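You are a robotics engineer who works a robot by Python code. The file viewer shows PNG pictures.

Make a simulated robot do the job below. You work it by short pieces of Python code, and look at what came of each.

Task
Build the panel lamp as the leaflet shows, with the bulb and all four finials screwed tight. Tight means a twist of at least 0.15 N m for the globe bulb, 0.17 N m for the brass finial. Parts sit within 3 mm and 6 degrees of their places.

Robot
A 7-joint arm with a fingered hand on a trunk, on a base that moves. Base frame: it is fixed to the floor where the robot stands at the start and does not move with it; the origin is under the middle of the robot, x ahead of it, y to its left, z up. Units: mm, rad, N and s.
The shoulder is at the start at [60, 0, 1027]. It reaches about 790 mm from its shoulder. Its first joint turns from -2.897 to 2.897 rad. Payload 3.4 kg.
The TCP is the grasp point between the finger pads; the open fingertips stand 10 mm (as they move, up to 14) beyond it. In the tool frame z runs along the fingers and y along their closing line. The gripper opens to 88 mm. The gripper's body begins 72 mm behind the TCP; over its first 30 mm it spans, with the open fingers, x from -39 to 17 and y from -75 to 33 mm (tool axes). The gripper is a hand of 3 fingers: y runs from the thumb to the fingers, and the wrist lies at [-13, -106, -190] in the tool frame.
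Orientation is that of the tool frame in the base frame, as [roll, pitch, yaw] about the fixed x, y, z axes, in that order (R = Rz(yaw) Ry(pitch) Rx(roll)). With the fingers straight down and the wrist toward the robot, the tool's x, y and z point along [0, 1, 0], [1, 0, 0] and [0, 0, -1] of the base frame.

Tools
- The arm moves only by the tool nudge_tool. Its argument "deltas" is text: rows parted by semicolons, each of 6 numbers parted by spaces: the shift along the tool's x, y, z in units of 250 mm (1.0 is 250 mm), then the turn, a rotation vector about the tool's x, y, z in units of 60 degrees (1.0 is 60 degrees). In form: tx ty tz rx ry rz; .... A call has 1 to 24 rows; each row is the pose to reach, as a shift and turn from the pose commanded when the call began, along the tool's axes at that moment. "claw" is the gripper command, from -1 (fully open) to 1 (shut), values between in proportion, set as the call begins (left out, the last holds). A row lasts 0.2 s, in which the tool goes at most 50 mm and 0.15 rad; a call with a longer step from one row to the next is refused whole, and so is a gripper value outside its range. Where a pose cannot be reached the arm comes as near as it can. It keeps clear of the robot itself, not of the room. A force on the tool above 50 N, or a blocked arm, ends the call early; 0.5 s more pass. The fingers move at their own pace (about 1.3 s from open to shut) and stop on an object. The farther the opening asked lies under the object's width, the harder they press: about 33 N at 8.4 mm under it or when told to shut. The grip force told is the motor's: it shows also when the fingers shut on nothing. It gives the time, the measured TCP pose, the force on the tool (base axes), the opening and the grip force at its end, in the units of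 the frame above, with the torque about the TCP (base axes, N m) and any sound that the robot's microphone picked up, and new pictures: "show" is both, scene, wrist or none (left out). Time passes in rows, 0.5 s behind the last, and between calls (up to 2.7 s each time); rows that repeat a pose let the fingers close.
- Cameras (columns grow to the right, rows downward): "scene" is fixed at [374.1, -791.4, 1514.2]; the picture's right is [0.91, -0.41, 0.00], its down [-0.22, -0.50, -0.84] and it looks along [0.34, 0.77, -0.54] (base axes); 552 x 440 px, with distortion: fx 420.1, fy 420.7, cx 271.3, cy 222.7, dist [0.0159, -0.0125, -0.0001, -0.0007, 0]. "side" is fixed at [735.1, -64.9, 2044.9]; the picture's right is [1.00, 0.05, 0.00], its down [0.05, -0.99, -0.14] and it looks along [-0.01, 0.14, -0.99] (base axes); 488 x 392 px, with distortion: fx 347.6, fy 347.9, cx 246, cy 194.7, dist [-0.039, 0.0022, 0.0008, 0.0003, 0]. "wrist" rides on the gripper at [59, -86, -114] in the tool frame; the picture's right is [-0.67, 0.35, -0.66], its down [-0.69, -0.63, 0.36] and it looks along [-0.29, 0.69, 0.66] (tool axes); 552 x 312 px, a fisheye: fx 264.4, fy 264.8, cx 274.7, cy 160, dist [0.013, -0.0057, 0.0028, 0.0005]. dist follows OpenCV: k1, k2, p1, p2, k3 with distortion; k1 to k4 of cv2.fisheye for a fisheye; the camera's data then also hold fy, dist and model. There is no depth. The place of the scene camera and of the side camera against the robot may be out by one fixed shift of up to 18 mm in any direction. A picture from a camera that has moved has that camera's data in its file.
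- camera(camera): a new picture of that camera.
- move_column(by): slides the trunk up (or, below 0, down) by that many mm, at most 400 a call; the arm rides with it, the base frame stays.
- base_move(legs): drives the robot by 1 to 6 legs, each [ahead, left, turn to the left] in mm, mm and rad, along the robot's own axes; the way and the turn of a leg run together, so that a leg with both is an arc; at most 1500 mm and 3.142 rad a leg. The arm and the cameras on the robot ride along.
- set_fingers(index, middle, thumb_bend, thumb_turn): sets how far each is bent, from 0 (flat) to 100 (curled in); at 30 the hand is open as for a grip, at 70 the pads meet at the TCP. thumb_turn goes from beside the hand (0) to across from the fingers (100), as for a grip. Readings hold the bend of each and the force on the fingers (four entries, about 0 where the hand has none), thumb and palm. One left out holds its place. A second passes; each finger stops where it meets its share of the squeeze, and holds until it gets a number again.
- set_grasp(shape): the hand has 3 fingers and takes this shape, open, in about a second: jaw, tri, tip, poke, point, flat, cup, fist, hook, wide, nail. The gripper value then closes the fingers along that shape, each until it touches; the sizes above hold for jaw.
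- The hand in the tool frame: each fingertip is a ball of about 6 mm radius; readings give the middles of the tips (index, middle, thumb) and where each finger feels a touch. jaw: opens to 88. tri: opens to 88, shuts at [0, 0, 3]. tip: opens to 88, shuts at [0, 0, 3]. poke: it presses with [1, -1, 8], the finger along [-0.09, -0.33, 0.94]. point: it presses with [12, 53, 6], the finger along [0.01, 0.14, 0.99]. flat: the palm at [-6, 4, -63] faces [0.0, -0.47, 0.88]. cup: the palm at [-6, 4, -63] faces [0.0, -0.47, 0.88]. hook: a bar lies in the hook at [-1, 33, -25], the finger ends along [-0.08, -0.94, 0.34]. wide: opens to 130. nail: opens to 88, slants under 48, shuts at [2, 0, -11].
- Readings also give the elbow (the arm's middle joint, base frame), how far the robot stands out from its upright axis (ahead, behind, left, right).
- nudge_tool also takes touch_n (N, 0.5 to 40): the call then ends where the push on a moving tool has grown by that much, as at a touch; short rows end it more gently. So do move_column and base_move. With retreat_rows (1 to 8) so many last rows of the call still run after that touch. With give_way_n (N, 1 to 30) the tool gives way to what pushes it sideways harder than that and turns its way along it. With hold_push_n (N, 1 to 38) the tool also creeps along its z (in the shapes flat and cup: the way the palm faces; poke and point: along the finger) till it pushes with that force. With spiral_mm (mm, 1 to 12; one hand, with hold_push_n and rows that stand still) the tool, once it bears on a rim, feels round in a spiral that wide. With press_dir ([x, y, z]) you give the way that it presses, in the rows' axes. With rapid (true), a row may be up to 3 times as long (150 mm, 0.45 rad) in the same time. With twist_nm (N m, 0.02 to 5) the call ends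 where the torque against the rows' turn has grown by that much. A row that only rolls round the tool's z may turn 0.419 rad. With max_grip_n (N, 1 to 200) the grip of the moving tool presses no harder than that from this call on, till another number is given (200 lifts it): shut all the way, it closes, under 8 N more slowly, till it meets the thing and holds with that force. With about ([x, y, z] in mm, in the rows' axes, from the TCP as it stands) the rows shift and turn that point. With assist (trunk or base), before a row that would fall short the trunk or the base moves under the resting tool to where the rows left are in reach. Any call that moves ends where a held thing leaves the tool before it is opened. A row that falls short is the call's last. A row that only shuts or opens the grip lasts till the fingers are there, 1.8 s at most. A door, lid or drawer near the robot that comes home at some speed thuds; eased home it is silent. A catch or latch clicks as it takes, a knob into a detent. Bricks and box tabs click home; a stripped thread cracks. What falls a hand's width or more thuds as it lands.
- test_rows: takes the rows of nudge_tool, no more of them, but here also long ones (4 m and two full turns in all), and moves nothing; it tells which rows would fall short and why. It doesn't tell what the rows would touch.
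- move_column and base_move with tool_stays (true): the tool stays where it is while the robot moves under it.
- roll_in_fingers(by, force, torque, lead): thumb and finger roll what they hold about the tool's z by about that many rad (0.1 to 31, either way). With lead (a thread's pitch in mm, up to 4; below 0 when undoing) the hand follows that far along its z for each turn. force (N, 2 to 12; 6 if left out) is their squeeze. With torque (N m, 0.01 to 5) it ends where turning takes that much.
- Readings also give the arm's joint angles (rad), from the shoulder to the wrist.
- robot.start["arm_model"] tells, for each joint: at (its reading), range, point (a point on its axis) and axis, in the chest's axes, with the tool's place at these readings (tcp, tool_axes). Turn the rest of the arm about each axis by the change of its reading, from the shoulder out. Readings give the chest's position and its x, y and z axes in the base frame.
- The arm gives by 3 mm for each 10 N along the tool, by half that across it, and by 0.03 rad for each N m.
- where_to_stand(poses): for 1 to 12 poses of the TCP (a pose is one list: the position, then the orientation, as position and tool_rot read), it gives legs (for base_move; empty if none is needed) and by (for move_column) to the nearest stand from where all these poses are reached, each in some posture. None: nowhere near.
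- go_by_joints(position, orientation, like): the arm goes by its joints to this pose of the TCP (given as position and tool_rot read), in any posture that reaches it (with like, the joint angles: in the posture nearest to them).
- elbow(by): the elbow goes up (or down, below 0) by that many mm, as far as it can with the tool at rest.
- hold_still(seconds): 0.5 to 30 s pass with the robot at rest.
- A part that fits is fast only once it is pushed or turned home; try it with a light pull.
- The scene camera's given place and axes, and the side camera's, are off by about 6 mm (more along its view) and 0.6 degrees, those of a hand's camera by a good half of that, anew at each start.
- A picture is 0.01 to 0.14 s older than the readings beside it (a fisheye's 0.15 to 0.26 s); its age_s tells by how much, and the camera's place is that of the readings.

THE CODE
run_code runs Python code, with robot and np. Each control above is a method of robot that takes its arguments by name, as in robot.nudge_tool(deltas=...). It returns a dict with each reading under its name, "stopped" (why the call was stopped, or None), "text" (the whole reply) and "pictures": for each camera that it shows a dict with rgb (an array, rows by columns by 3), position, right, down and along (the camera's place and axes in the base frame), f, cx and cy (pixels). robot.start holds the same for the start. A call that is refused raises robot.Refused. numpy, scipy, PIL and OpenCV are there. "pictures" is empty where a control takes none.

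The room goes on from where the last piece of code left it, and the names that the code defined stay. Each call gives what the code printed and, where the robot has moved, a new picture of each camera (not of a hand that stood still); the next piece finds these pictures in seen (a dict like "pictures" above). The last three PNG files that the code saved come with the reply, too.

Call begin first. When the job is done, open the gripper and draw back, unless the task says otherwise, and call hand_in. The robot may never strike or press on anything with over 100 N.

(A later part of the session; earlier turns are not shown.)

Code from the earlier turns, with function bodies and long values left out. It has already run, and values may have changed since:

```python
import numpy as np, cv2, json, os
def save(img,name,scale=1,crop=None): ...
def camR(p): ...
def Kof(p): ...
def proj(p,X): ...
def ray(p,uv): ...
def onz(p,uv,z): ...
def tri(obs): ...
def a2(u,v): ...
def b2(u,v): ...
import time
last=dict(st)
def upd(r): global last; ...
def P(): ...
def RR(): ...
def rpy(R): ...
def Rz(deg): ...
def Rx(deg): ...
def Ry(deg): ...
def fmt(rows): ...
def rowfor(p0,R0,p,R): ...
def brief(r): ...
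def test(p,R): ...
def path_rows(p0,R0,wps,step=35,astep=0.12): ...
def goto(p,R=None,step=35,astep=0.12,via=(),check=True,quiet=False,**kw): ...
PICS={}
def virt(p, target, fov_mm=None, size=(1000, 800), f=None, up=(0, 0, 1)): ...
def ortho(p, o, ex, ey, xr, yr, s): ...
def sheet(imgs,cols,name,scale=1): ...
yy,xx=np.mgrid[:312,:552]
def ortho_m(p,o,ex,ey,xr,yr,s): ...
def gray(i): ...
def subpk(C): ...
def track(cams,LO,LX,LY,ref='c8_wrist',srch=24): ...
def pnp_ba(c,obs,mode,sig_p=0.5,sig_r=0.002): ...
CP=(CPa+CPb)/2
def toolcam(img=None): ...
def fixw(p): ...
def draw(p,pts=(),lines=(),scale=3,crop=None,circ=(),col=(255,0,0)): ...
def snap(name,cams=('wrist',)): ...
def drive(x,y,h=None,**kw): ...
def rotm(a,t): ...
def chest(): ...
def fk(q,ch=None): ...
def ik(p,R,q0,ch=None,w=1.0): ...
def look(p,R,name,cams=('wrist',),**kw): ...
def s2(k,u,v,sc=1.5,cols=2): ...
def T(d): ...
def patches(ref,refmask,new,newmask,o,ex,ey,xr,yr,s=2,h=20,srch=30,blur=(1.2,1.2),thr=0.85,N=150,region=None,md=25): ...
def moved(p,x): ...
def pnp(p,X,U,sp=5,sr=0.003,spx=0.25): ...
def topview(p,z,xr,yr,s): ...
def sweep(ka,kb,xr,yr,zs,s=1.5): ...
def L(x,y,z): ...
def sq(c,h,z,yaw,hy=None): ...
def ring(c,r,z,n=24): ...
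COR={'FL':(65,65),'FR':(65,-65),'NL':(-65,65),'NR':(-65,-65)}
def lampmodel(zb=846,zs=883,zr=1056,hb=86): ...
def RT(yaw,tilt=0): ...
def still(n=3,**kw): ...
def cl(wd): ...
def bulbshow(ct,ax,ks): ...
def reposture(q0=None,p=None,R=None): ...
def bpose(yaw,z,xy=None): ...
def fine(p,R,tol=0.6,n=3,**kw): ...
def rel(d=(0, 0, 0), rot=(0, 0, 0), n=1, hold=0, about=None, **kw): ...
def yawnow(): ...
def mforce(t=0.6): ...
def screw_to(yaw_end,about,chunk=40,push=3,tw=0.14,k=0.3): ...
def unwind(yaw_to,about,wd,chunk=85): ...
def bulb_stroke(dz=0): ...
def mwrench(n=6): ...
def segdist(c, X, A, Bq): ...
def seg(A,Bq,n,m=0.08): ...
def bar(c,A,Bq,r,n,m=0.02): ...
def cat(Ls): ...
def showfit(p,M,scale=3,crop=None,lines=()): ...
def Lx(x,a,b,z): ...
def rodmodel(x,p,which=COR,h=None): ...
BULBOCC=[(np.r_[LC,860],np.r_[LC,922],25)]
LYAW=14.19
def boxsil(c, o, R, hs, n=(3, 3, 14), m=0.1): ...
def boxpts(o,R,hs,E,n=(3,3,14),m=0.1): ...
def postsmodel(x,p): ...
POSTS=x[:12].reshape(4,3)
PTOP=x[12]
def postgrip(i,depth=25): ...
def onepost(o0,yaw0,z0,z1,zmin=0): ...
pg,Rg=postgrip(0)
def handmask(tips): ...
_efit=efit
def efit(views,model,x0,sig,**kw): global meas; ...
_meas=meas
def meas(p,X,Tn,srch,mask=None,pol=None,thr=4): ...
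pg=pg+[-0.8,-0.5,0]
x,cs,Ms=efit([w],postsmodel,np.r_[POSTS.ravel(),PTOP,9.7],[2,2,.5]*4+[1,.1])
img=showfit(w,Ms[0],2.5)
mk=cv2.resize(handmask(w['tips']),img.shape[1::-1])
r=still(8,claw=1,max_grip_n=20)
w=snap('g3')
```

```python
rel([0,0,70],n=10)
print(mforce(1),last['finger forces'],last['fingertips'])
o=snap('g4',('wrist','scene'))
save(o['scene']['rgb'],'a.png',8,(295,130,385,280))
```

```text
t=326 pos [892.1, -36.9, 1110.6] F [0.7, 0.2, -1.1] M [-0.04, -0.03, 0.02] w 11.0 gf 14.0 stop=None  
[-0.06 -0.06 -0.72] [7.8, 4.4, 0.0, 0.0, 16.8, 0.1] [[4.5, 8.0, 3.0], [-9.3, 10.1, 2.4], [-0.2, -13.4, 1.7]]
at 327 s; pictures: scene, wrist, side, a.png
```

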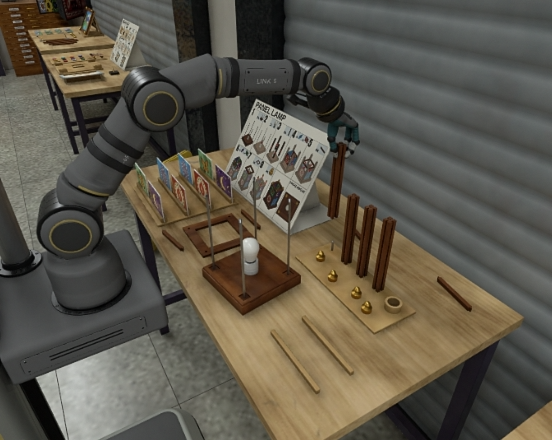

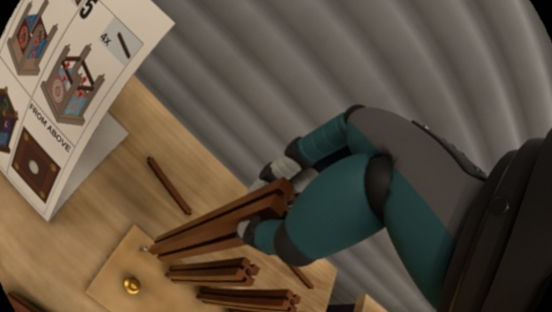

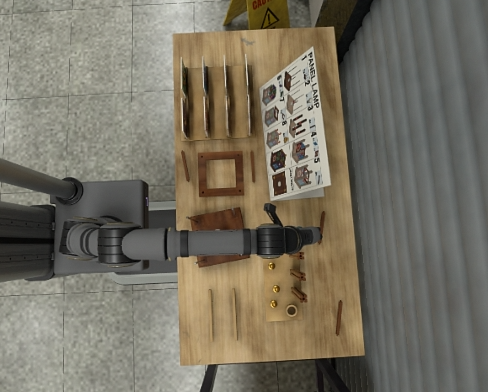

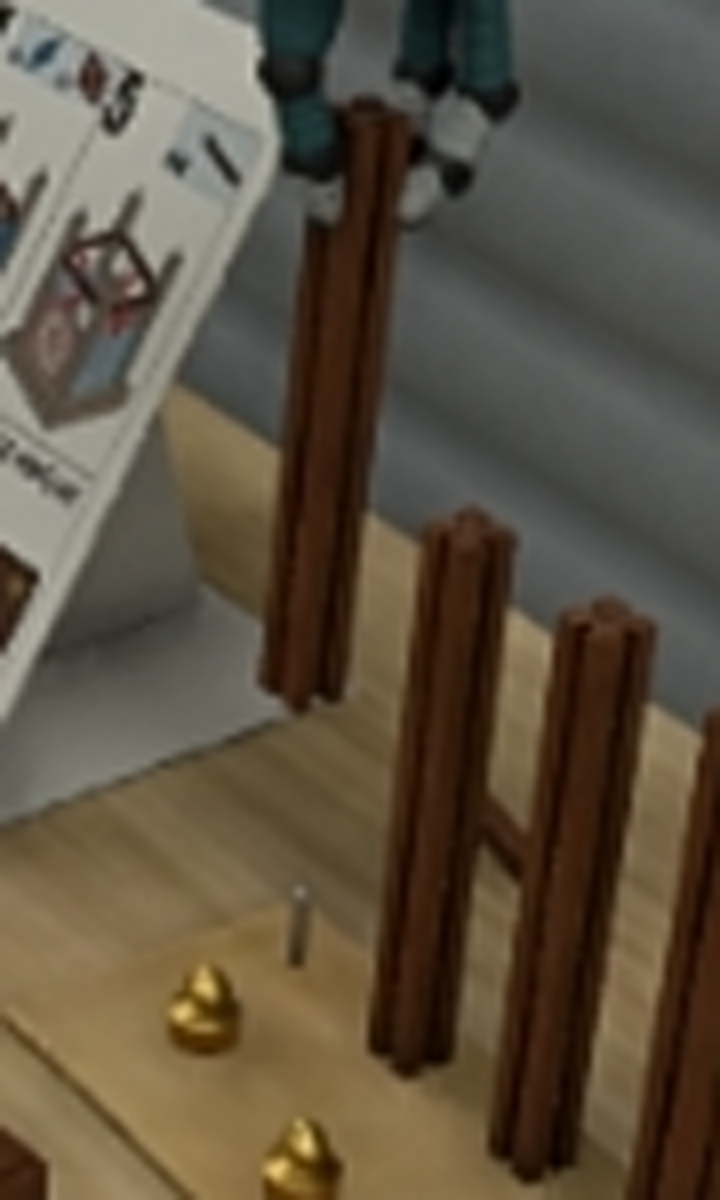

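```python
goto([790,-10,1258],RT(LYAW),step=25)
upd(robot.hold_still(seconds=1)); o=snap('g5',('wrist','scene'))
PL=200.
def heldpost(x,p,groove=True):
    # x: grip-level centre x,y in the tool, z of the bottom, bottom centre x,y, yaw (deg)
    Rt,pt=p['R'],p['tcp']
    def frame(x):
        bot=np.array([x[3],x[4],x[2]]); a=bot-np.array([x[0],x[1],0]); a/=np.linalg.norm(a)
        ex=Rz(x[5])@[1,0,0]; ex=ex-a*(a@ex); ex/=np.linalg.norm(ex)
        return pt+Rt@(bot-a*PL/2),Rt@np.c_[ex,np.cross(a,ex),a]
    o0,R0=frame([-1,-2,175,-1,-2,0]); o,R=frame(x)
    c=p['position']; E=boxsil(c,o0,R0,[10,10,PL/2]); hw=9.7
    Ls=[boxpts(o,R,[hw,hw,PL/2-0.2],[e for e in E if e[0]==2],n=(2,2,30),m=0.02),boxpts(o,R,[hw,hw,PL/2-0.2],[e for e in E if e[0]!=2 and e[4]>0],n=(2,2,0),m=0.18)]
    cl_=R0.T@(c-o0)
    if groove and p['model']=='fisheye':
        for a in(0,1):
            s=np.sign(cl_[a])
            if abs(cl_[a])>14:
                for g in(-2.25,2.25):
                    v=np.zeros(3); v[a]=s*10; v[1-a]=g
                    Ls.append(seg(o+R@(v+[0,0,-80]),o+R@(v+[0,0,40]),14))
    X,Tn=cat(Ls)
    return X,Tn
def fitpost(vs,x0=None,**kw):
    tips=vs[0]['tips']; y0=(tips[0,1]/2+tips[1,1]/2+tips[2,1])/2
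    if x0 is None: x0=[-1,y0,175.5,-1,y0,0]
    return efit(vs,heldpost,x0,[1,0.7,1,4,4,2],**kw)
for vs in ([PICS['g3_wrist']],[PICS['g4_wrist']],[o['wrist']],[o['scene']],[PICS['g4_wrist'],PICS['g4_scene']]): fitpost(vs)
x,cs,Ms=fitpost([o['wrist'],o['scene']])
u=proj(o['scene'],P()-[0,0,80])[0].astype(int)
sheet([showfit(cs[0],Ms[0],5,(130,150,320,280)),showfit(cs[1],Ms[1],5,(u[0]-30,u[1]-65,u[0]+30,u[1]+65))],2,'a.png')
```

```text
t=329 pos [790.0, -10.6, 1257.2] F [0.9, -0.1, -0.5] M [-0.03, 0.01, -0.01] w 11.3 gf 13.8 stop=None err [ 0.  -0.6 -0.8] 0.008
Traceback (most recent call last):
  File "code49", line 19, in efit
    return _efit(views,model,x0,sig,**kw)
  File "code46", line 47, in efit
    p=cam(x,i); X,Tn=model(x[:nx],views[i])
                     ~~~~~^^^^^^^^^^^^^^^^^
  File "code52", line 12, in heldpost
    o0,R0=frame([-1,-2,175,-1,-2,0]); o,R=frame(x)
          ~~~~~^^^^^^^^^^^^^^^^^^^^^
  File "code52", line 9, in frame
    bot=np.array([x[3],x[4],x[2]]); a=bot-np.array([x[0],x[1],0]); a/=np.linalg.norm(a)
                                                                   ^^^^^^^^^^^^^^^^^^^^
numpy._core._exceptions._UFuncOutputCastingError: Cannot cast ufunc 'divide' output from dtype('float64') to dtype('int64') with casting rule 'same_kind'
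at 330 s; pictures: scene, wrist, side
```

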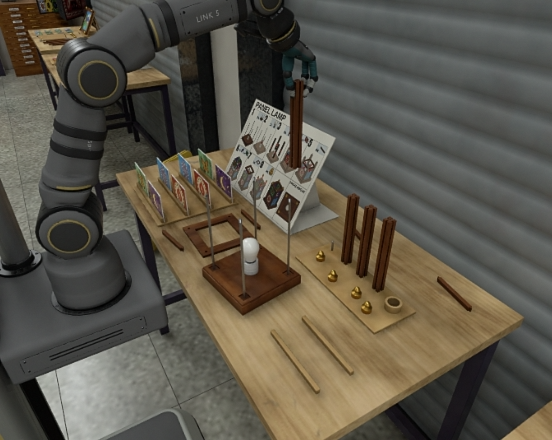

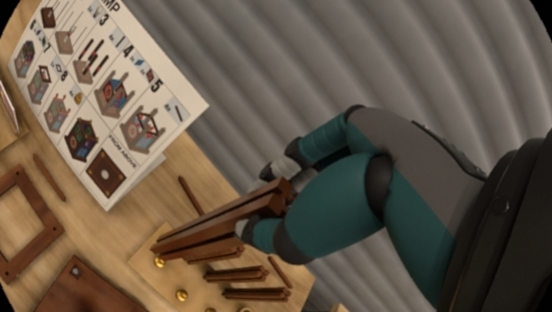

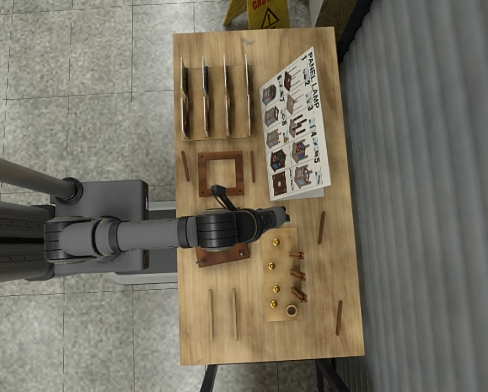

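```python
def postframe(x,pt,Rt):
    x=np.array(x,float); bot=np.array([x[3],x[4],x[2]]); a=bot-np.array([x[0],x[1],0]); a/=np.linalg.norm(a)
    ex=Rz(x[5])@[1,0,0]; ex=ex-a*(a@ex); ex/=np.linalg.norm(ex)
    return pt+Rt@(bot-a*PL/2),Rt@np.c_[ex,np.cross(a,ex),a]
def heldpost(x,p,groove=True):
    o0,R0=postframe([-1,-2,175,-1,-2,0],p['tcp'],p['R']); o,R=postframe(x,p['tcp'],p['R'])
    c=p['position']; E=boxsil(c,o0,R0,[10,10,PL/2]); hw=9.7
    Ls=[boxpts(o,R,[hw,hw,PL/2-0.2],[e for e in E if e[0]==2],n=(2,2,30),m=0.02),boxpts(o,R,[hw,hw,PL/2-0.2],[e for e in E if e[0]!=2 and e[4]>0],n=(2,2,0),m=0.18)]
    cl_=R0.T@(c-o0)
    if groove and p['model']=='fisheye':
        for a in(0,1):
            s=np.sign(cl_[a])
            if abs(cl_[a])>14:
                for g in(-2.25,2.25):
                    v=np.zeros(3); v[a]=s*10; v[1-a]=g
                    Ls.append(seg(o+R@(v+[0,0,-80]),o+R@(v+[0,0,40]),14))
    return cat(Ls)
for vs in ([PICS['g3_wrist']],[PICS['g4_wrist']],[o['wrist']],[o['scene']],[PICS['g4_wrist'],PICS['g4_scene']]): fitpost(vs)
x,cs,Ms=fitpost([o['wrist'],o['scene']])
u=proj(o['scene'],P()-[0,0,80])[0].astype(int)
sheet([showfit(cs[0],Ms[0],5,(130,150,320,280)),showfit(cs[1],Ms[1],5,(u[0]-30,u[1]-65,u[0]+30,u[1]+65))],2,'a.png')
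```

```text
fit [ -1.21  -5.2  175.21  -2.61   0.43   0.99] +- [0.31 0.44 1.08 0.29 0.43 0.5 ] n 103 med 0.13 px
fit [ -4.08   2.18 175.44  -3.74  -0.16   8.24] +- [0.71 1.26 1.   0.37 0.67 0.59] n 50 med 0.04 px
fit [ -1.67  -2.86 174.44  -3.04  -3.99   0.58] +- [0.36 0.63 3.73 0.57 0.85 0.56] n 93 med 0.19 px
fit [  1.88  -2.89 175.11   3.13   0.59   0.2 ] +- [0.93 0.76 1.22 2.2  1.96 1.92] n 61 med 0.10 px
fit [ -0.83  -3.74 173.84  -0.48  -6.09   9.62] +- [0.15 0.27 1.07 0.17 0.27 0.48] n 124 med 0.11 px
fit [ -0.56  -5.07 171.42  -2.58  -4.56   0.97] +- [0.13 0.2  0.59 0.16 0.22 0.48] n 156 med 0.12 px
at 330 s; pictures: a.png
```

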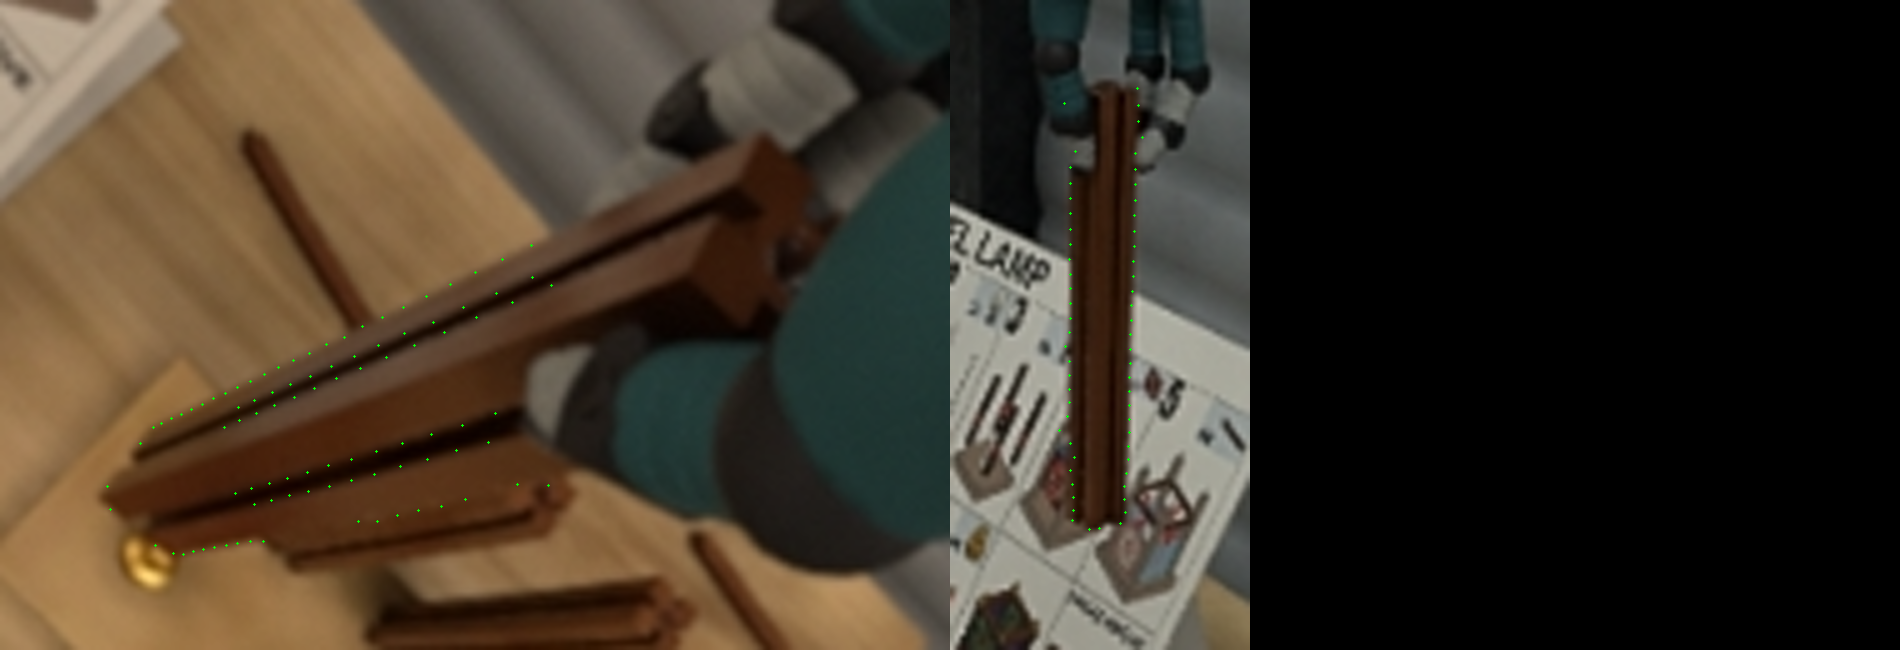

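```python
def postwire(x,p,hw=10,g=2.25,gd=5):
    o,R=postframe(x,p['tcp'],p['R']); prof=[]
    for k in range(4):
        for a,b in [(hw,-hw),(hw,-g),(hw-gd,-g),(hw-gd,g),(hw,g)]: prof.append((Rz(90*k)@[a,b,0])[:2])
    prof.append(prof[0]); ls=[[o+R@np.r_[q,z] for q in prof] for z in(-PL/2,PL/2)]
    cl_=R.T@(p['position']-o)
    for q in prof[:-1]:
        if max(abs(q))>hw-0.1 and any(abs(q[a])>hw-.1 and q[a]*cl_[a]>0 for a in(0,1)): ls.append([o+R@np.r_[q,-PL/2],o+R@np.r_[q,PL/2]])
    return ls
crop=(140,165,310,270)
sheet([draw(PICS[k],lines=postwire([-1.2,-3.5,175.5,-2.6,-3,0.8],PICS[k]),scale=8,crop=crop) for k in ('g3_wrist','g5_wrist')],1,'a.png')
sheet([draw(PICS[k],scale=8,crop=crop) for k in ('g3_wrist','g4_wrist')],1,'b.png')
```

```text
at 330 s; pictures: a.png, b.png
```

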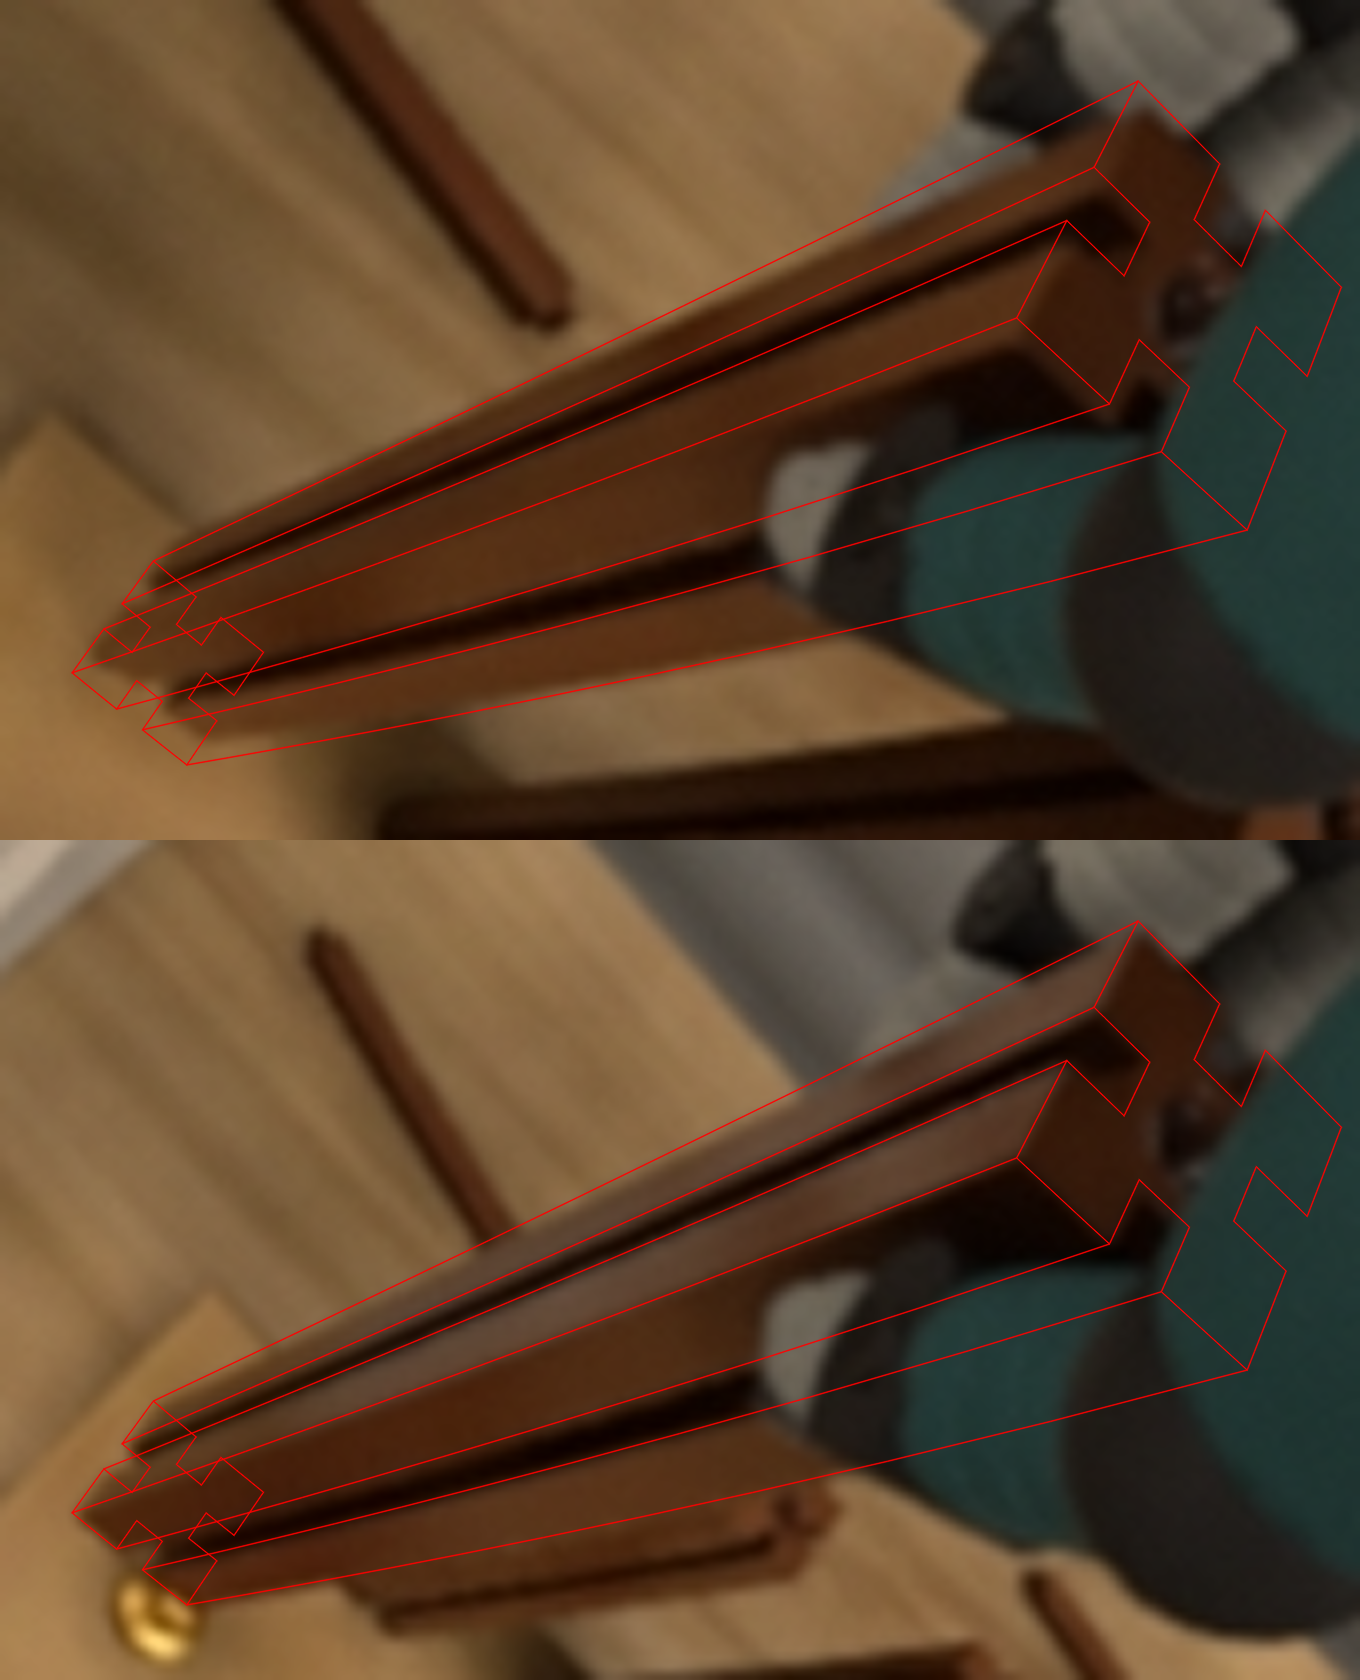

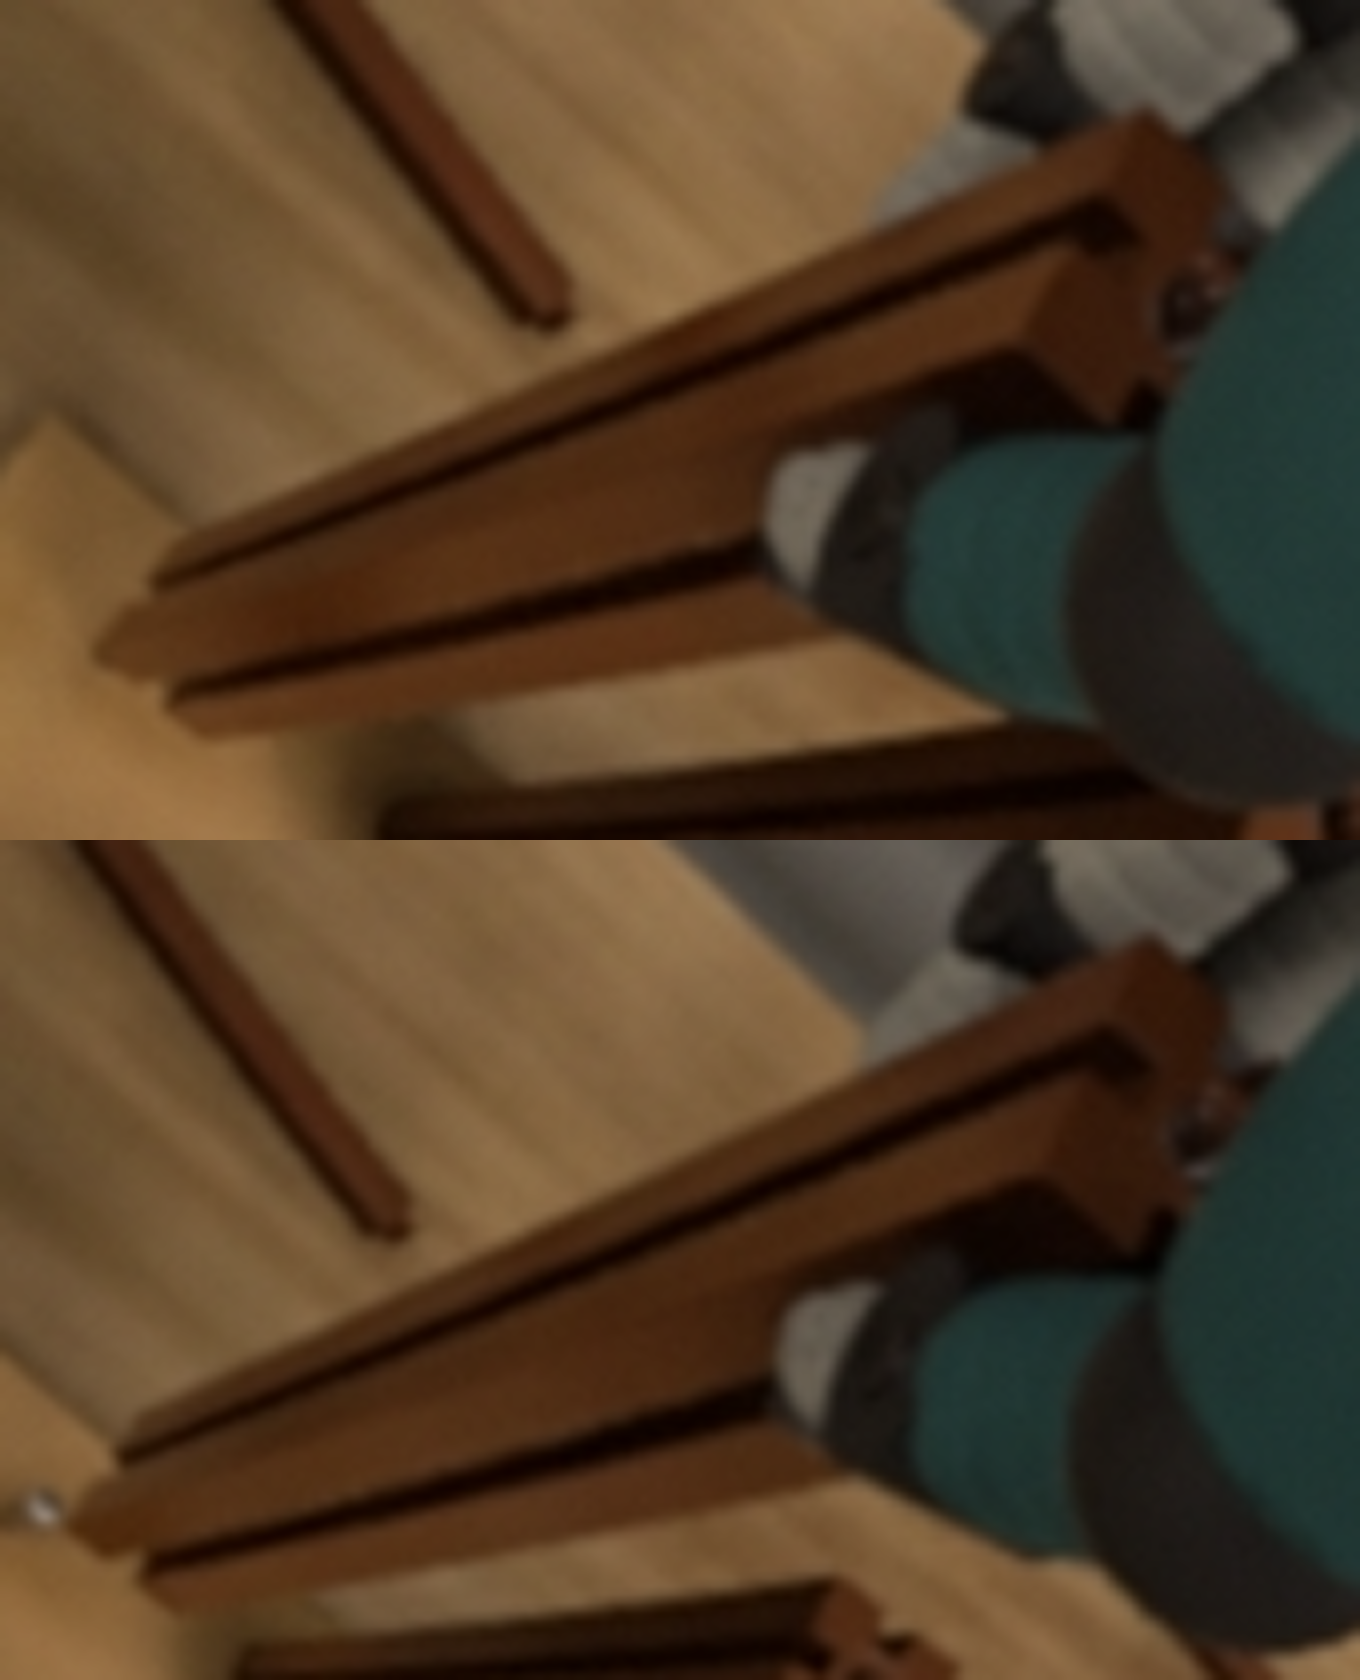

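```python
def trackimg(a,b,boxes):
    out=[]
    for (x0,y0,x1,y1) in boxes:
        A=cv2.resize(gray(a['rgb'])[y0:y1,x0:x1],None,fx=4,fy=4,interpolation=cv2.INTER_CUBIC); Bm=cv2.resize(gray(b['rgb'])[y0-6:y1+6,x0-6:x1+6],None,fx=4,fy=4,interpolation=cv2.INTER_CUBIC)
        s=subpk(cv2.matchTemplate(Bm,A,cv2.TM_CCOEFF_NORMED)); out.append(None if s is None else (round(s[0]/4-6,2),round(s[1]/4-6,2)))
    return out
goto([790,30,1258],RT(LYAW),step=15)
bx=[(148,230,175,256),(262,178,292,212),(232,216,262,244)]
upd(robot.hold_still(seconds=0.5)); ref=snap('t0')
for i in range(3):
    upd(robot.hold_still(seconds=1.3)); w=snap('t1'); print(trackimg(ref,w,bx),last['fingertips'],last['gripper_force'])
rel([-15,0,0],n=3); w=snap('t1'); print(trackimg(ref,w,bx))
rel([15,0,0],n=3); w=snap('t1'); print(trackimg(ref,w,bx))
upd(robot.hold_still(seconds=1)); w=snap('t1'); print(trackimg(ref,w,bx))
```

```text
t=331 pos [790.4, 30.6, 1258.3] F [0.1, 0.1, -0.2] M [0.02, 0.04, 0.0] w 11.6 gf 14.1 stop=None err [0.4 0.6 0.3] 0.006
[(np.float32(-0.07), np.float32(-0.17)), (np.float32(0.08), np.float32(0.05)), (np.float32(0.05), np.float32(0.07))] [[4.5, 8.0, 3.0], [-9.5, 9.9, 2.8], [0.0, -13.3, 1.5]] 14.3
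[(np.float32(-0.09), np.float32(-0.21)), (np.float32(0.1), np.float32(0.06)), (np.float32(0.06), np.float32(0.07))] [[4.5, 8.0, 3.0], [-9.5, 9.9, 2.8], [0.0, -13.3, 1.5]] 13.8
[(np.float32(4.04), np.float32(1.36)), (np.float32(-1.15), np.float32(-0.27)), (np.float32(-0.04), np.float32(0.18))] [[4.5, 8.0, 3.0], [-9.2, 9.9, 3.3], [0.0, -13.3, 1.5]] 13.9
t=337 pos [774.3, 30.2, 1257.0] F [-0.2, 1.1, 0.1] M [0.01, -0.01, 0.02] w 11.7 gf 14.6 stop=None  
[(np.float32(4.15), np.float32(1.29)), (np.float32(-1.21), np.float32(-0.34)), (np.float32(-0.03), np.float32(0.18))]
t=338 pos [789.4, 29.8, 1258.0] F [0.4, -0.3, -0.4] M [0.02, -0.02, 0.01] w 11.7 gf 13.8 stop=None  
[(np.float32(3.39), np.float32(0.7)), (np.float32(-1.83), np.float32(-0.91)), (np.float32(-1.18), np.float32(-0.6))]
[(np.float32(0.27), np.float32(-0.47)), (np.float32(-0.77), np.float32(-0.53)), (np.float32(-1.04), np.float32(-0.79))]
at 339 s; pictures: scene, wrist, side
```

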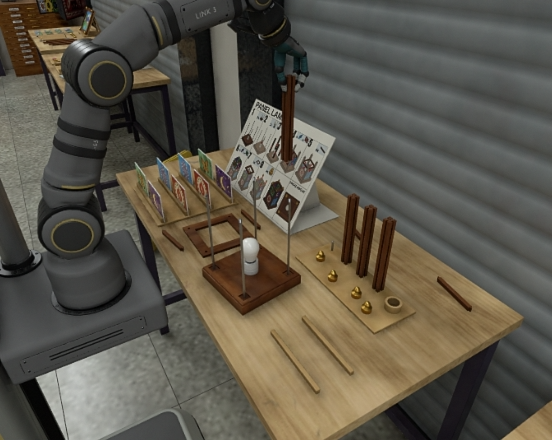

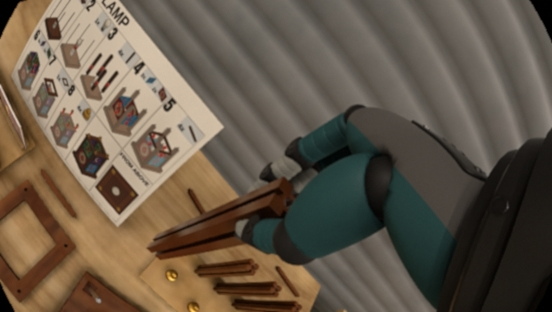

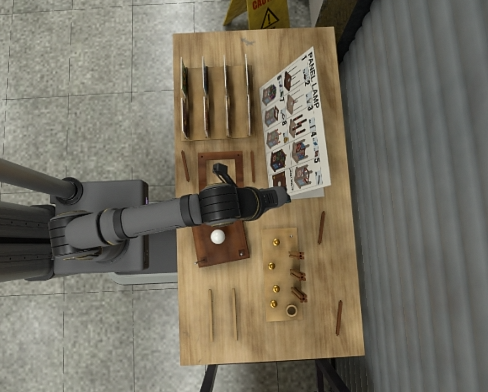

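```python
def watch(n,dt=1.0):
    ref=snap('t0')
    for i in range(n):
        upd(robot.hold_still(seconds=dt)); w=snap('t1')
        print(np.array([a if a is not None else (99,99) for a in trackimg(ref,w,bx)]).ravel(),last['fingertips'],last['gripper_force'],last['finger forces'],last['bend'])
r=still(5,claw=1,max_grip_n=200); print(brief(r))
watch(10)
```

```text
t=340 pos [789.4, 29.9, 1257.9] F [0.1, -0.1, -0.6] M [0.0, 0.0, 0.01] w 8.9 gf 23.2 stop=None
[-0.03  0.   -0.    0.01  0.    0.03] [[6.0, 8.7, 2.6], [-9.3, 8.5, 2.6], [0.8, -13.2, 1.5]] 22.7 [15.2, 6.4, 0.0, 0.1, 26.4, 0.0] [68.0, 67.0, 63.0, 100.0]
[-0.03 -0.    0.    0.02  0.01  0.03] [[6.0, 8.7, 2.6], [-9.3, 8.5, 2.6], [0.8, -13.2, 1.5]] 22.7 [15.1, 6.4, 0.1, 0.0, 26.3, 0.1] [68.0, 67.0, 63.0, 100.0]
[-0.03 -0.01  0.    0.04  0.01  0.03] [[6.0, 8.7, 2.6], [-9.3, 8.5, 2.6], [0.8, -13.2, 1.5]] 22.6 [15.1, 6.5, 0.0, 0.1, 26.4, 0.0] [68.0, 67.0, 63.0, 100.0]
[-0.05  0.   -0.01  0.02  0.01  0.02] [[6.0, 8.7, 2.6], [-9.3, 8.5, 2.6], [0.8, -13.2, 1.5]] 23.0 [15.1, 6.4, 0.1, 0.0, 26.4, 0.0] [68.0, 67.0, 63.0, 100.0]
[ 0.04 -0.29 -0.16  0.18 -0.04  0.1 ] [[6.0, 8.7, 2.6], [-9.3, 8.6, 2.7], [0.8, -13.2, 1.5]] 23.1 [15.0, 6.9, 0.1, 0.1, 27.0, 0.0] [68.0, 67.0, 63.0, 100.0]
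[ 0.06 -0.28 -0.15  0.19 -0.03  0.11] [[6.0, 8.7, 2.6], [-9.3, 8.6, 2.7], [0.8, -13.2, 1.5]] 23.3 [15.0, 7.0, 0.0, 0.0, 26.9, 0.1] [68.0, 67.0, 63.0, 100.0]
[ 0.07 -0.28 -0.15  0.19 -0.03  0.11] [[3.3, 9.3, 2.9], [-10.0, 8.8, 2.9], [0.8, -13.2, 1.5]] 23.3 [16.0, 5.4, 0.0, 0.0, 26.7, 0.0] [68.0, 68.0, 63.0, 100.0]
[ 0.31 -3.78 -1.45 -0.19 -2.34 -2.44] [[3.0, 9.2, 3.5], [-9.0, 8.3, 4.0], [2.9, -12.6, 1.8]] 22.8 [15.2, 5.7, 0.0, 0.1, 26.4, 0.0] [67.0, 68.0, 63.0, 100.0]
[ 1.38  0.2  -0.56  0.41 -0.08 -0.43] [[3.0, 9.2, 3.5], [-8.5, 9.7, 3.4], [1.0, -13.5, 2.1]] 22.9 [14.8, 7.3, 0.1, 0.0, 27.5, 0.1] [68.0, 67.0, 62.0, 100.0]
[ 1.39  0.69 -0.19  0.55  0.33 -0.09] [[3.0, 9.2, 3.5], [-8.5, 9.7, 3.4], [0.2, -13.8, 2.1]] 23.1 [14.9, 7.4, 0.0, 0.0, 27.5, 0.0] [68.0, 67.0, 62.0, 100.0]
at 350 s; pictures: scene, wrist, side
```

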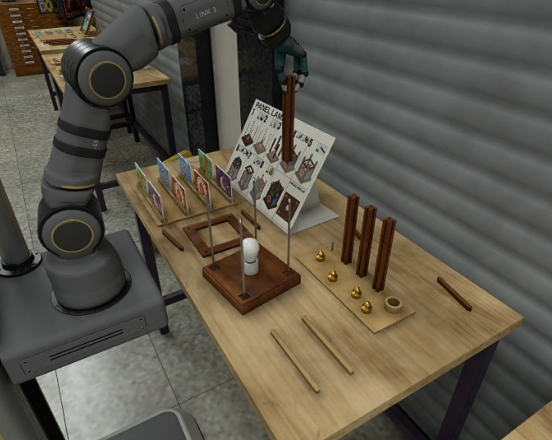

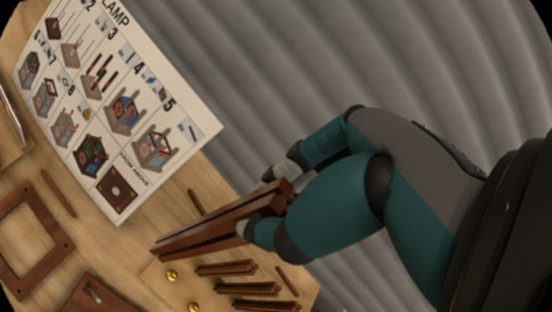

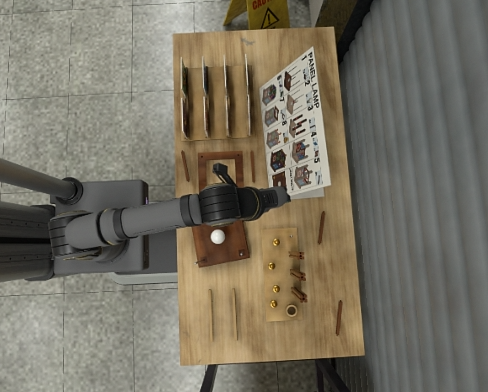

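```python
r=still(5,claw=1,max_grip_n=11); print(brief(r))
watch(14)
```

```text
t=351 pos [789.4, 29.9, 1257.9] F [0.5, -0.3, -0.2] M [0.02, 0.01, 0.0] w 9.0 gf 7.7 stop=None
[ 0.97 -2.09 -0.46 -0.14 -0.93 -0.25] [[4.7, 9.2, 3.6], [-8.9, 9.3, 3.6], [0.3, -13.7, 2.9]] 7.7 [5.9, 2.0, 0.0, 0.1, 13.1, 0.1] [67.0, 66.0, 64.0, 100.0]
[ 0.28 -3.78 -0.95 -0.78 -2.15 -1.49] [[4.7, 9.2, 3.6], [-8.9, 9.3, 3.6], [0.3, -13.7, 2.9]] 7.3 [6.0, 1.9, 0.1, 0.0, 13.2, 0.0] [67.0, 66.0, 64.0, 100.0]
[ 0.28 -3.77 -0.97 -0.78 -2.16 -1.49] [[4.7, 9.2, 3.6], [-8.9, 9.3, 3.6], [0.3, -13.7, 2.9]] 7.7 [6.1, 2.0, 0.1, 0.0, 13.0, 0.0] [67.0, 66.0, 64.0, 100.0]
[-1.93 -4.05 -1.09 -3.91 -3.1  -5.28] [[4.0, 9.5, 3.2], [-8.9, 9.3, 3.6], [2.3, -13.4, 1.9]] 7.3 [6.0, 1.7, 0.0, 0.0, 13.2, 0.0] [66.0, 66.0, 63.0, 100.0]
[-1.87 -3.11 -0.57 -3.   -2.51 -3.89] [[5.2, 10.0, 3.5], [-8.9, 9.3, 3.6], [1.1, -13.5, 1.9]] 7.9 [5.7, 1.9, 0.1, 0.1, 13.1, 0.0] [67.0, 66.0, 63.0, 100.0]
[-1.82 -3.08 -0.59 -2.99 -2.51 -3.88] [[5.2, 10.0, 3.5], [-8.9, 9.3, 3.6], [1.1, -13.5, 1.9]] 8.2 [5.7, 2.0, 0.1, 0.0, 13.0, 0.0] [67.0, 66.0, 63.0, 100.0]
[-1.06 -2.42  0.43 -1.06 -0.72 -1.25] [[5.1, 9.2, 2.7], [-8.9, 9.3, 3.6], [-0.6, -14.0, 2.3]] 7.5 [5.0, 2.5, 0.0, 0.0, 12.5, 0.1] [67.0, 66.0, 63.0, 100.0]
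[ 0.16  0.34 -1.11 -2.32 -1.53 -2.64] [[4.6, 9.8, 4.5], [-8.9, 9.3, 3.6], [-0.6, -14.0, 2.3]] 8.0 [4.9, 2.2, 0.0, 0.0, 12.2, 0.0] [66.0, 66.0, 63.0, 100.0]
[ 0.19  0.34 -1.09 -2.29 -1.52 -2.65] [[4.6, 9.8, 4.5], [-8.9, 9.3, 3.6], [-0.6, -14.0, 2.3]] 7.7 [5.0, 2.2, 0.1, 0.1, 12.1, 0.1] [66.0, 66.0, 63.0, 100.0]
[ 0.06  0.41 -1.13 -2.26 -1.53 -2.64] [[4.6, 9.8, 4.5], [-8.9, 9.3, 3.6], [-0.6, -14.0, 2.3]] 8.2 [5.0, 2.1, 0.0, 0.0, 12.2, 0.1] [66.0, 66.0, 63.0, 100.0]
[ 0.02  0.4  -1.13 -2.27 -1.6  -2.62] [[4.6, 9.8, 4.5], [-8.9, 9.3, 3.6], [-0.6, -14.0, 2.3]] 7.9 [4.9, 2.2, 0.0, 0.0, 12.2, 0.0] [66.0, 66.0, 63.0, 100.0]
[ 0.05  0.4  -1.11 -2.28 -1.54 -2.64] [[4.6, 9.8, 4.5], [-8.9, 9.3, 3.6], [-0.6, -14.0, 2.3]] 7.8 [4.9, 2.1, 0.0, 0.1, 12.3, 0.0] [66.0, 66.0, 63.0, 100.0]
[ 0.03  0.42 -1.14 -2.28 -1.53 -2.64] [[4.6, 9.8, 4.5], [-8.9, 9.3, 3.6], [-0.6, -14.0, 2.3]] 7.3 [4.9, 2.1, 0.0, 0.1, 12.2, 0.0] [66.0, 66.0, 63.0, 100.0]
[ 0.1   0.45 -1.12 -2.26 -1.56 -2.59] [[4.6, 9.8, 4.5], [-8.9, 9.3, 3.6], [-0.6, -14.0, 2.3]] 8.1 [4.8, 2.5, 0.0, 0.0, 12.5, 0.0] [66.0, 66.0, 63.0, 100.0]
at 365 s; pictures: scene, wrist, side
```

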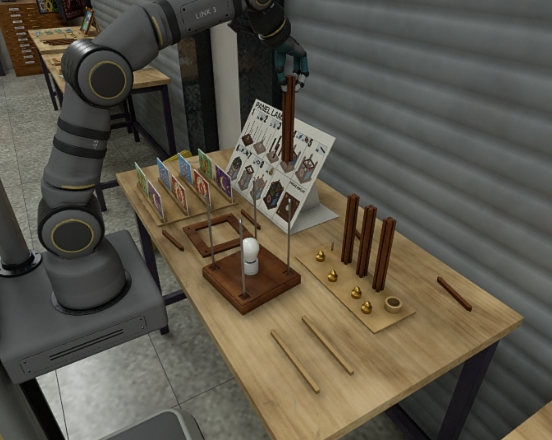

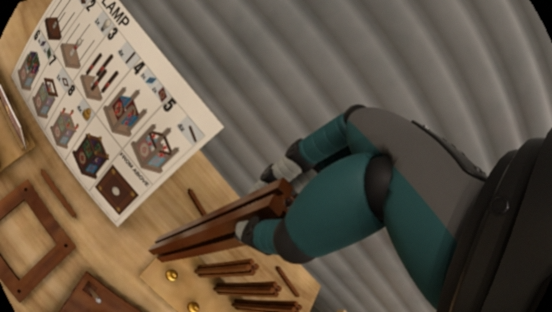

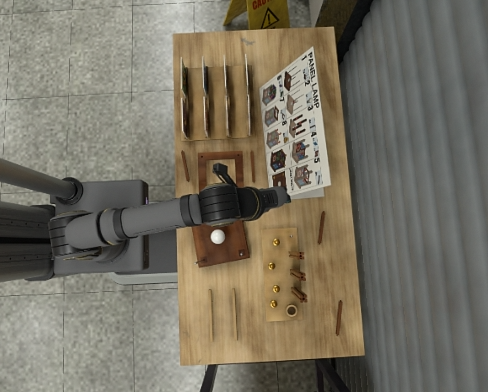

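```python
def gradmag(p):
    if 'G' not in p:
        img=cv2.GaussianBlur(p['rgb'].astype(np.float32),(0,0),0.7)
        p['G']=(cv2.Sobel(img,-1,1,0)/8,cv2.Sobel(img,-1,0,1)/8)
    return p['G']
def coarse(p,model,x0,free,rng,N=1500,seed=0,cap=14):
    # random search on a linearised model, scored by edge strength across the model's lines
    x0=np.array(x0,float); X,Tn=model(x0,p); u=proj(p,X); t=proj(p,X+Tn*.5)-u; t/=np.linalg.norm(t,axis=1,keepdims=True); n=np.c_[-t[:,1],t[:,0]]
    H,Wd=p['rgb'].shape[:2]; ok=(u[:,0]>6)&(u[:,0]<Wd-7)&(u[:,1]>6)&(u[:,1]<H-7)
    if p['model']=='fisheye':
        if 'mask' not in p: p['mask']=handmask(p['tips'])
        ok&=p['mask'][np.clip(u[:,1].astype(int),0,H-1),np.clip(u[:,0].astype(int),0,Wd-1)]==0
    J=[]
    for i in free:
        x=x0.copy(); x[i]+=0.5; J.append(((proj(p,model(x,p)[0])-u)*n).sum(1)/0.5)
    J=np.array(J)[:,ok]; u=u[ok]; n=n[ok]; gx,gy=gradmag(p)
    s=np.arange(-14,14.01,0.25); Q=u[:,None]+n[:,None]*s[None,:,None]
    mx=Q[...,0].astype(np.float32); my=Q[...,1].astype(np.float32)
    g=cv2.remap(gx,mx,my,cv2.INTER_LINEAR)*n[:,None,:1]+cv2.remap(gy,mx,my,cv2.INTER_LINEAR)*n[:,None,1:]
    Gm=np.linalg.norm(g,axis=2); Gm=cap*np.tanh(Gm/cap)
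    rs=np.random.RandomState(seed); best=np.zeros(len(free)); rng=np.array(rng,float); r_=np.arange(len(u))
    for sc in (1,0.35,0.12):
        D=best+rs.uniform(-1,1,(N*(4 if sc==1 else 1),len(free)))*rng*sc; D[0]=best
        idx=np.clip(((D@J+14)*4).round().astype(int),0,len(s)-1)
        S=Gm[r_,idx].mean(1)-0.3*((D/rng)**2).mean(1); best=D[np.argmax(S)]
    x=x0.copy(); x[list(free)]+=best; return x
def heldpost(x,p,groove=True):
    o0,R0=postframe([-1,-2,175,-1,-2,0],p['tcp'],p['R']); o,R=postframe(x,p['tcp'],p['R'])
    c=p['position']; E=boxsil(c,o0,R0,[10,10,PL/2]); hw=9.7; Ls=[]; cl_=R0.T@(c-o0); wr=p['model']=='fisheye'
    for ax,a,b,sa,sb in E:
        if ax==2: Ls.append(seg(o+R@[sa*hw,sb*hw,-95 if wr else -60],o+R@[sa*hw,sb*hw,97],26,0))
    for a in(0,1):
        s=np.sign(cl_[a])
        if abs(cl_[a])<14: continue
        v=np.zeros(3); v[a]=s*hw; e=np.zeros(3); e[1-a]=1
        for sg in(-1,1): Ls.append(seg(o+R@(v+e*sg*4+[0,0,PL/2]),o+R@(v+e*sg*8.3+[0,0,PL/2]),4 if wr else 1,0))
        if groove and wr:
            for g in(-2.25,2.25): Ls.append(seg(o+R@(v*10/hw+e*g+[0,0,-95]),o+R@(v*10/hw+e*g+[0,0,50]),12,0))
    return cat(Ls)
ZB=175.5
def fitpost1(p,x0,verbose=False):
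    if p['model']=='fisheye':
        x=coarse(p,heldpost,x0,(0,1,3,4),(3,3,7,7))
        return efit([p],heldpost,x,[1,1,0.05,3,3,1.0],srchs=(1.5,1.0),verbose=verbose)
    x=coarse(p,heldpost,x0,(0,1,3,4),(2.5,2.5,4,4))
    return efit([p],heldpost,x,[1,1,1,3,3,0.1],srchs=(1.5,1.0),verbose=verbose)
def rodoff(p,k,post=None):
    # sideways offset of rod k in this picture
    A=L(*COR[k],1057); e=np.cross([0,0,1],A-p['position']); e/=np.linalg.norm(e)
    m=lambda x,q: bar(q['position'],L(*COR[k],875)+e*x[0],L(*COR[k],1040)+e*x[0],2.5,30)
    x=coarse(p,m,[0.],(0,),(3.5,),N=100)
    x,cs,Ms=efit([p],m,x,[3],srchs=(1.2,1.0),occ=BULBOCC+(post or []),verbose=False)
    return A+e*x[0],e,Ms[0]
def postcheck(k,x0,show=True):
    o=snap('pc',('wrist','scene')); t0=time.time(); A=[];b=[];ims=[]
    for c_ in('wrist','scene'):
        p=o[c_]; x,_,Ms=fitpost1(p,x0); oo,R=postframe(x,p['tcp'],p['R']); bot=oo+R[:,2]*PL/2
        rod,e,M2=rodoff(p,k,[(oo-R[:,2]*PL/2,bot,14.5)])
        A.append(e[:2]); b.append((rod-bot)@e)
        if c_=='wrist': x0=x; xw=x; dw=(rod-bot); ax=R[:,2]; nr=M2[2].sum()
        if show:
            M=[np.r_[Ms[0][0],M2[0]],None,np.r_[Ms[0][2],M2[2]]]; u=proj(p,bot)[0].astype(int)
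            ims.append((p,M,(u[0]-55,u[1]-70,u[0]+125,u[1]+50) if c_=='wrist' else (u[0]-25,u[1]-60,u[0]+25,u[1]+60)))
    d=np.linalg.solve(np.array(A),np.array(b))
    print('post',xw,'need',d,'wrist only',dw,'tilt deg',np.degrees(ax[:2]),'rod pts',nr,'%.1fs'%(time.time()-t0))
    postcheck.ims=ims
    return d,dw,xw,ax
def showcheck(name='a.png'):
    a=[showfit(p,M,7,c_) for p,M,c_ in postcheck.ims]; h=max(i.shape[0] for i in a)
    save(np.concatenate([np.pad(i,((0,h-i.shape[0]),(0,0),(0,0))) for i in a],1),name)
still(3,claw=1,max_grip_n=20)
XP=np.array([-1,-3,ZB,-1.5,-2,0.5])
Rp=RT(LYAW); goto(L(65,65,1058+10)-Rp@[XP[3],XP[4],ZB],Rp,step=20,via=[(L(65,65,1085)-Rp@[XP[3],XP[4],ZB],Rp)])
upd(robot.hold_still(seconds=0.5))
d,dw,XP,ax=postcheck('FL',XP); showcheck()
```

```text
t=368 pos [700.8, 26.6, 1243.2] F [-0.1, 0.2, -0.2] M [0.05, -0.02, -0.01] w 7.7 gf 13.5 stop=None err [ 2.5 -0.4 -0.3] 0.006
post [ -0.85  -5.57 175.5   -5.66  -8.26   0.54] need [4.26 5.65] wrist only [  2.66   6.26 -10.51] tilt deg [-0.22 -1.81] rod pts 51 0.3s
at 369 s; pictures: scene, wrist, side, a.png
```

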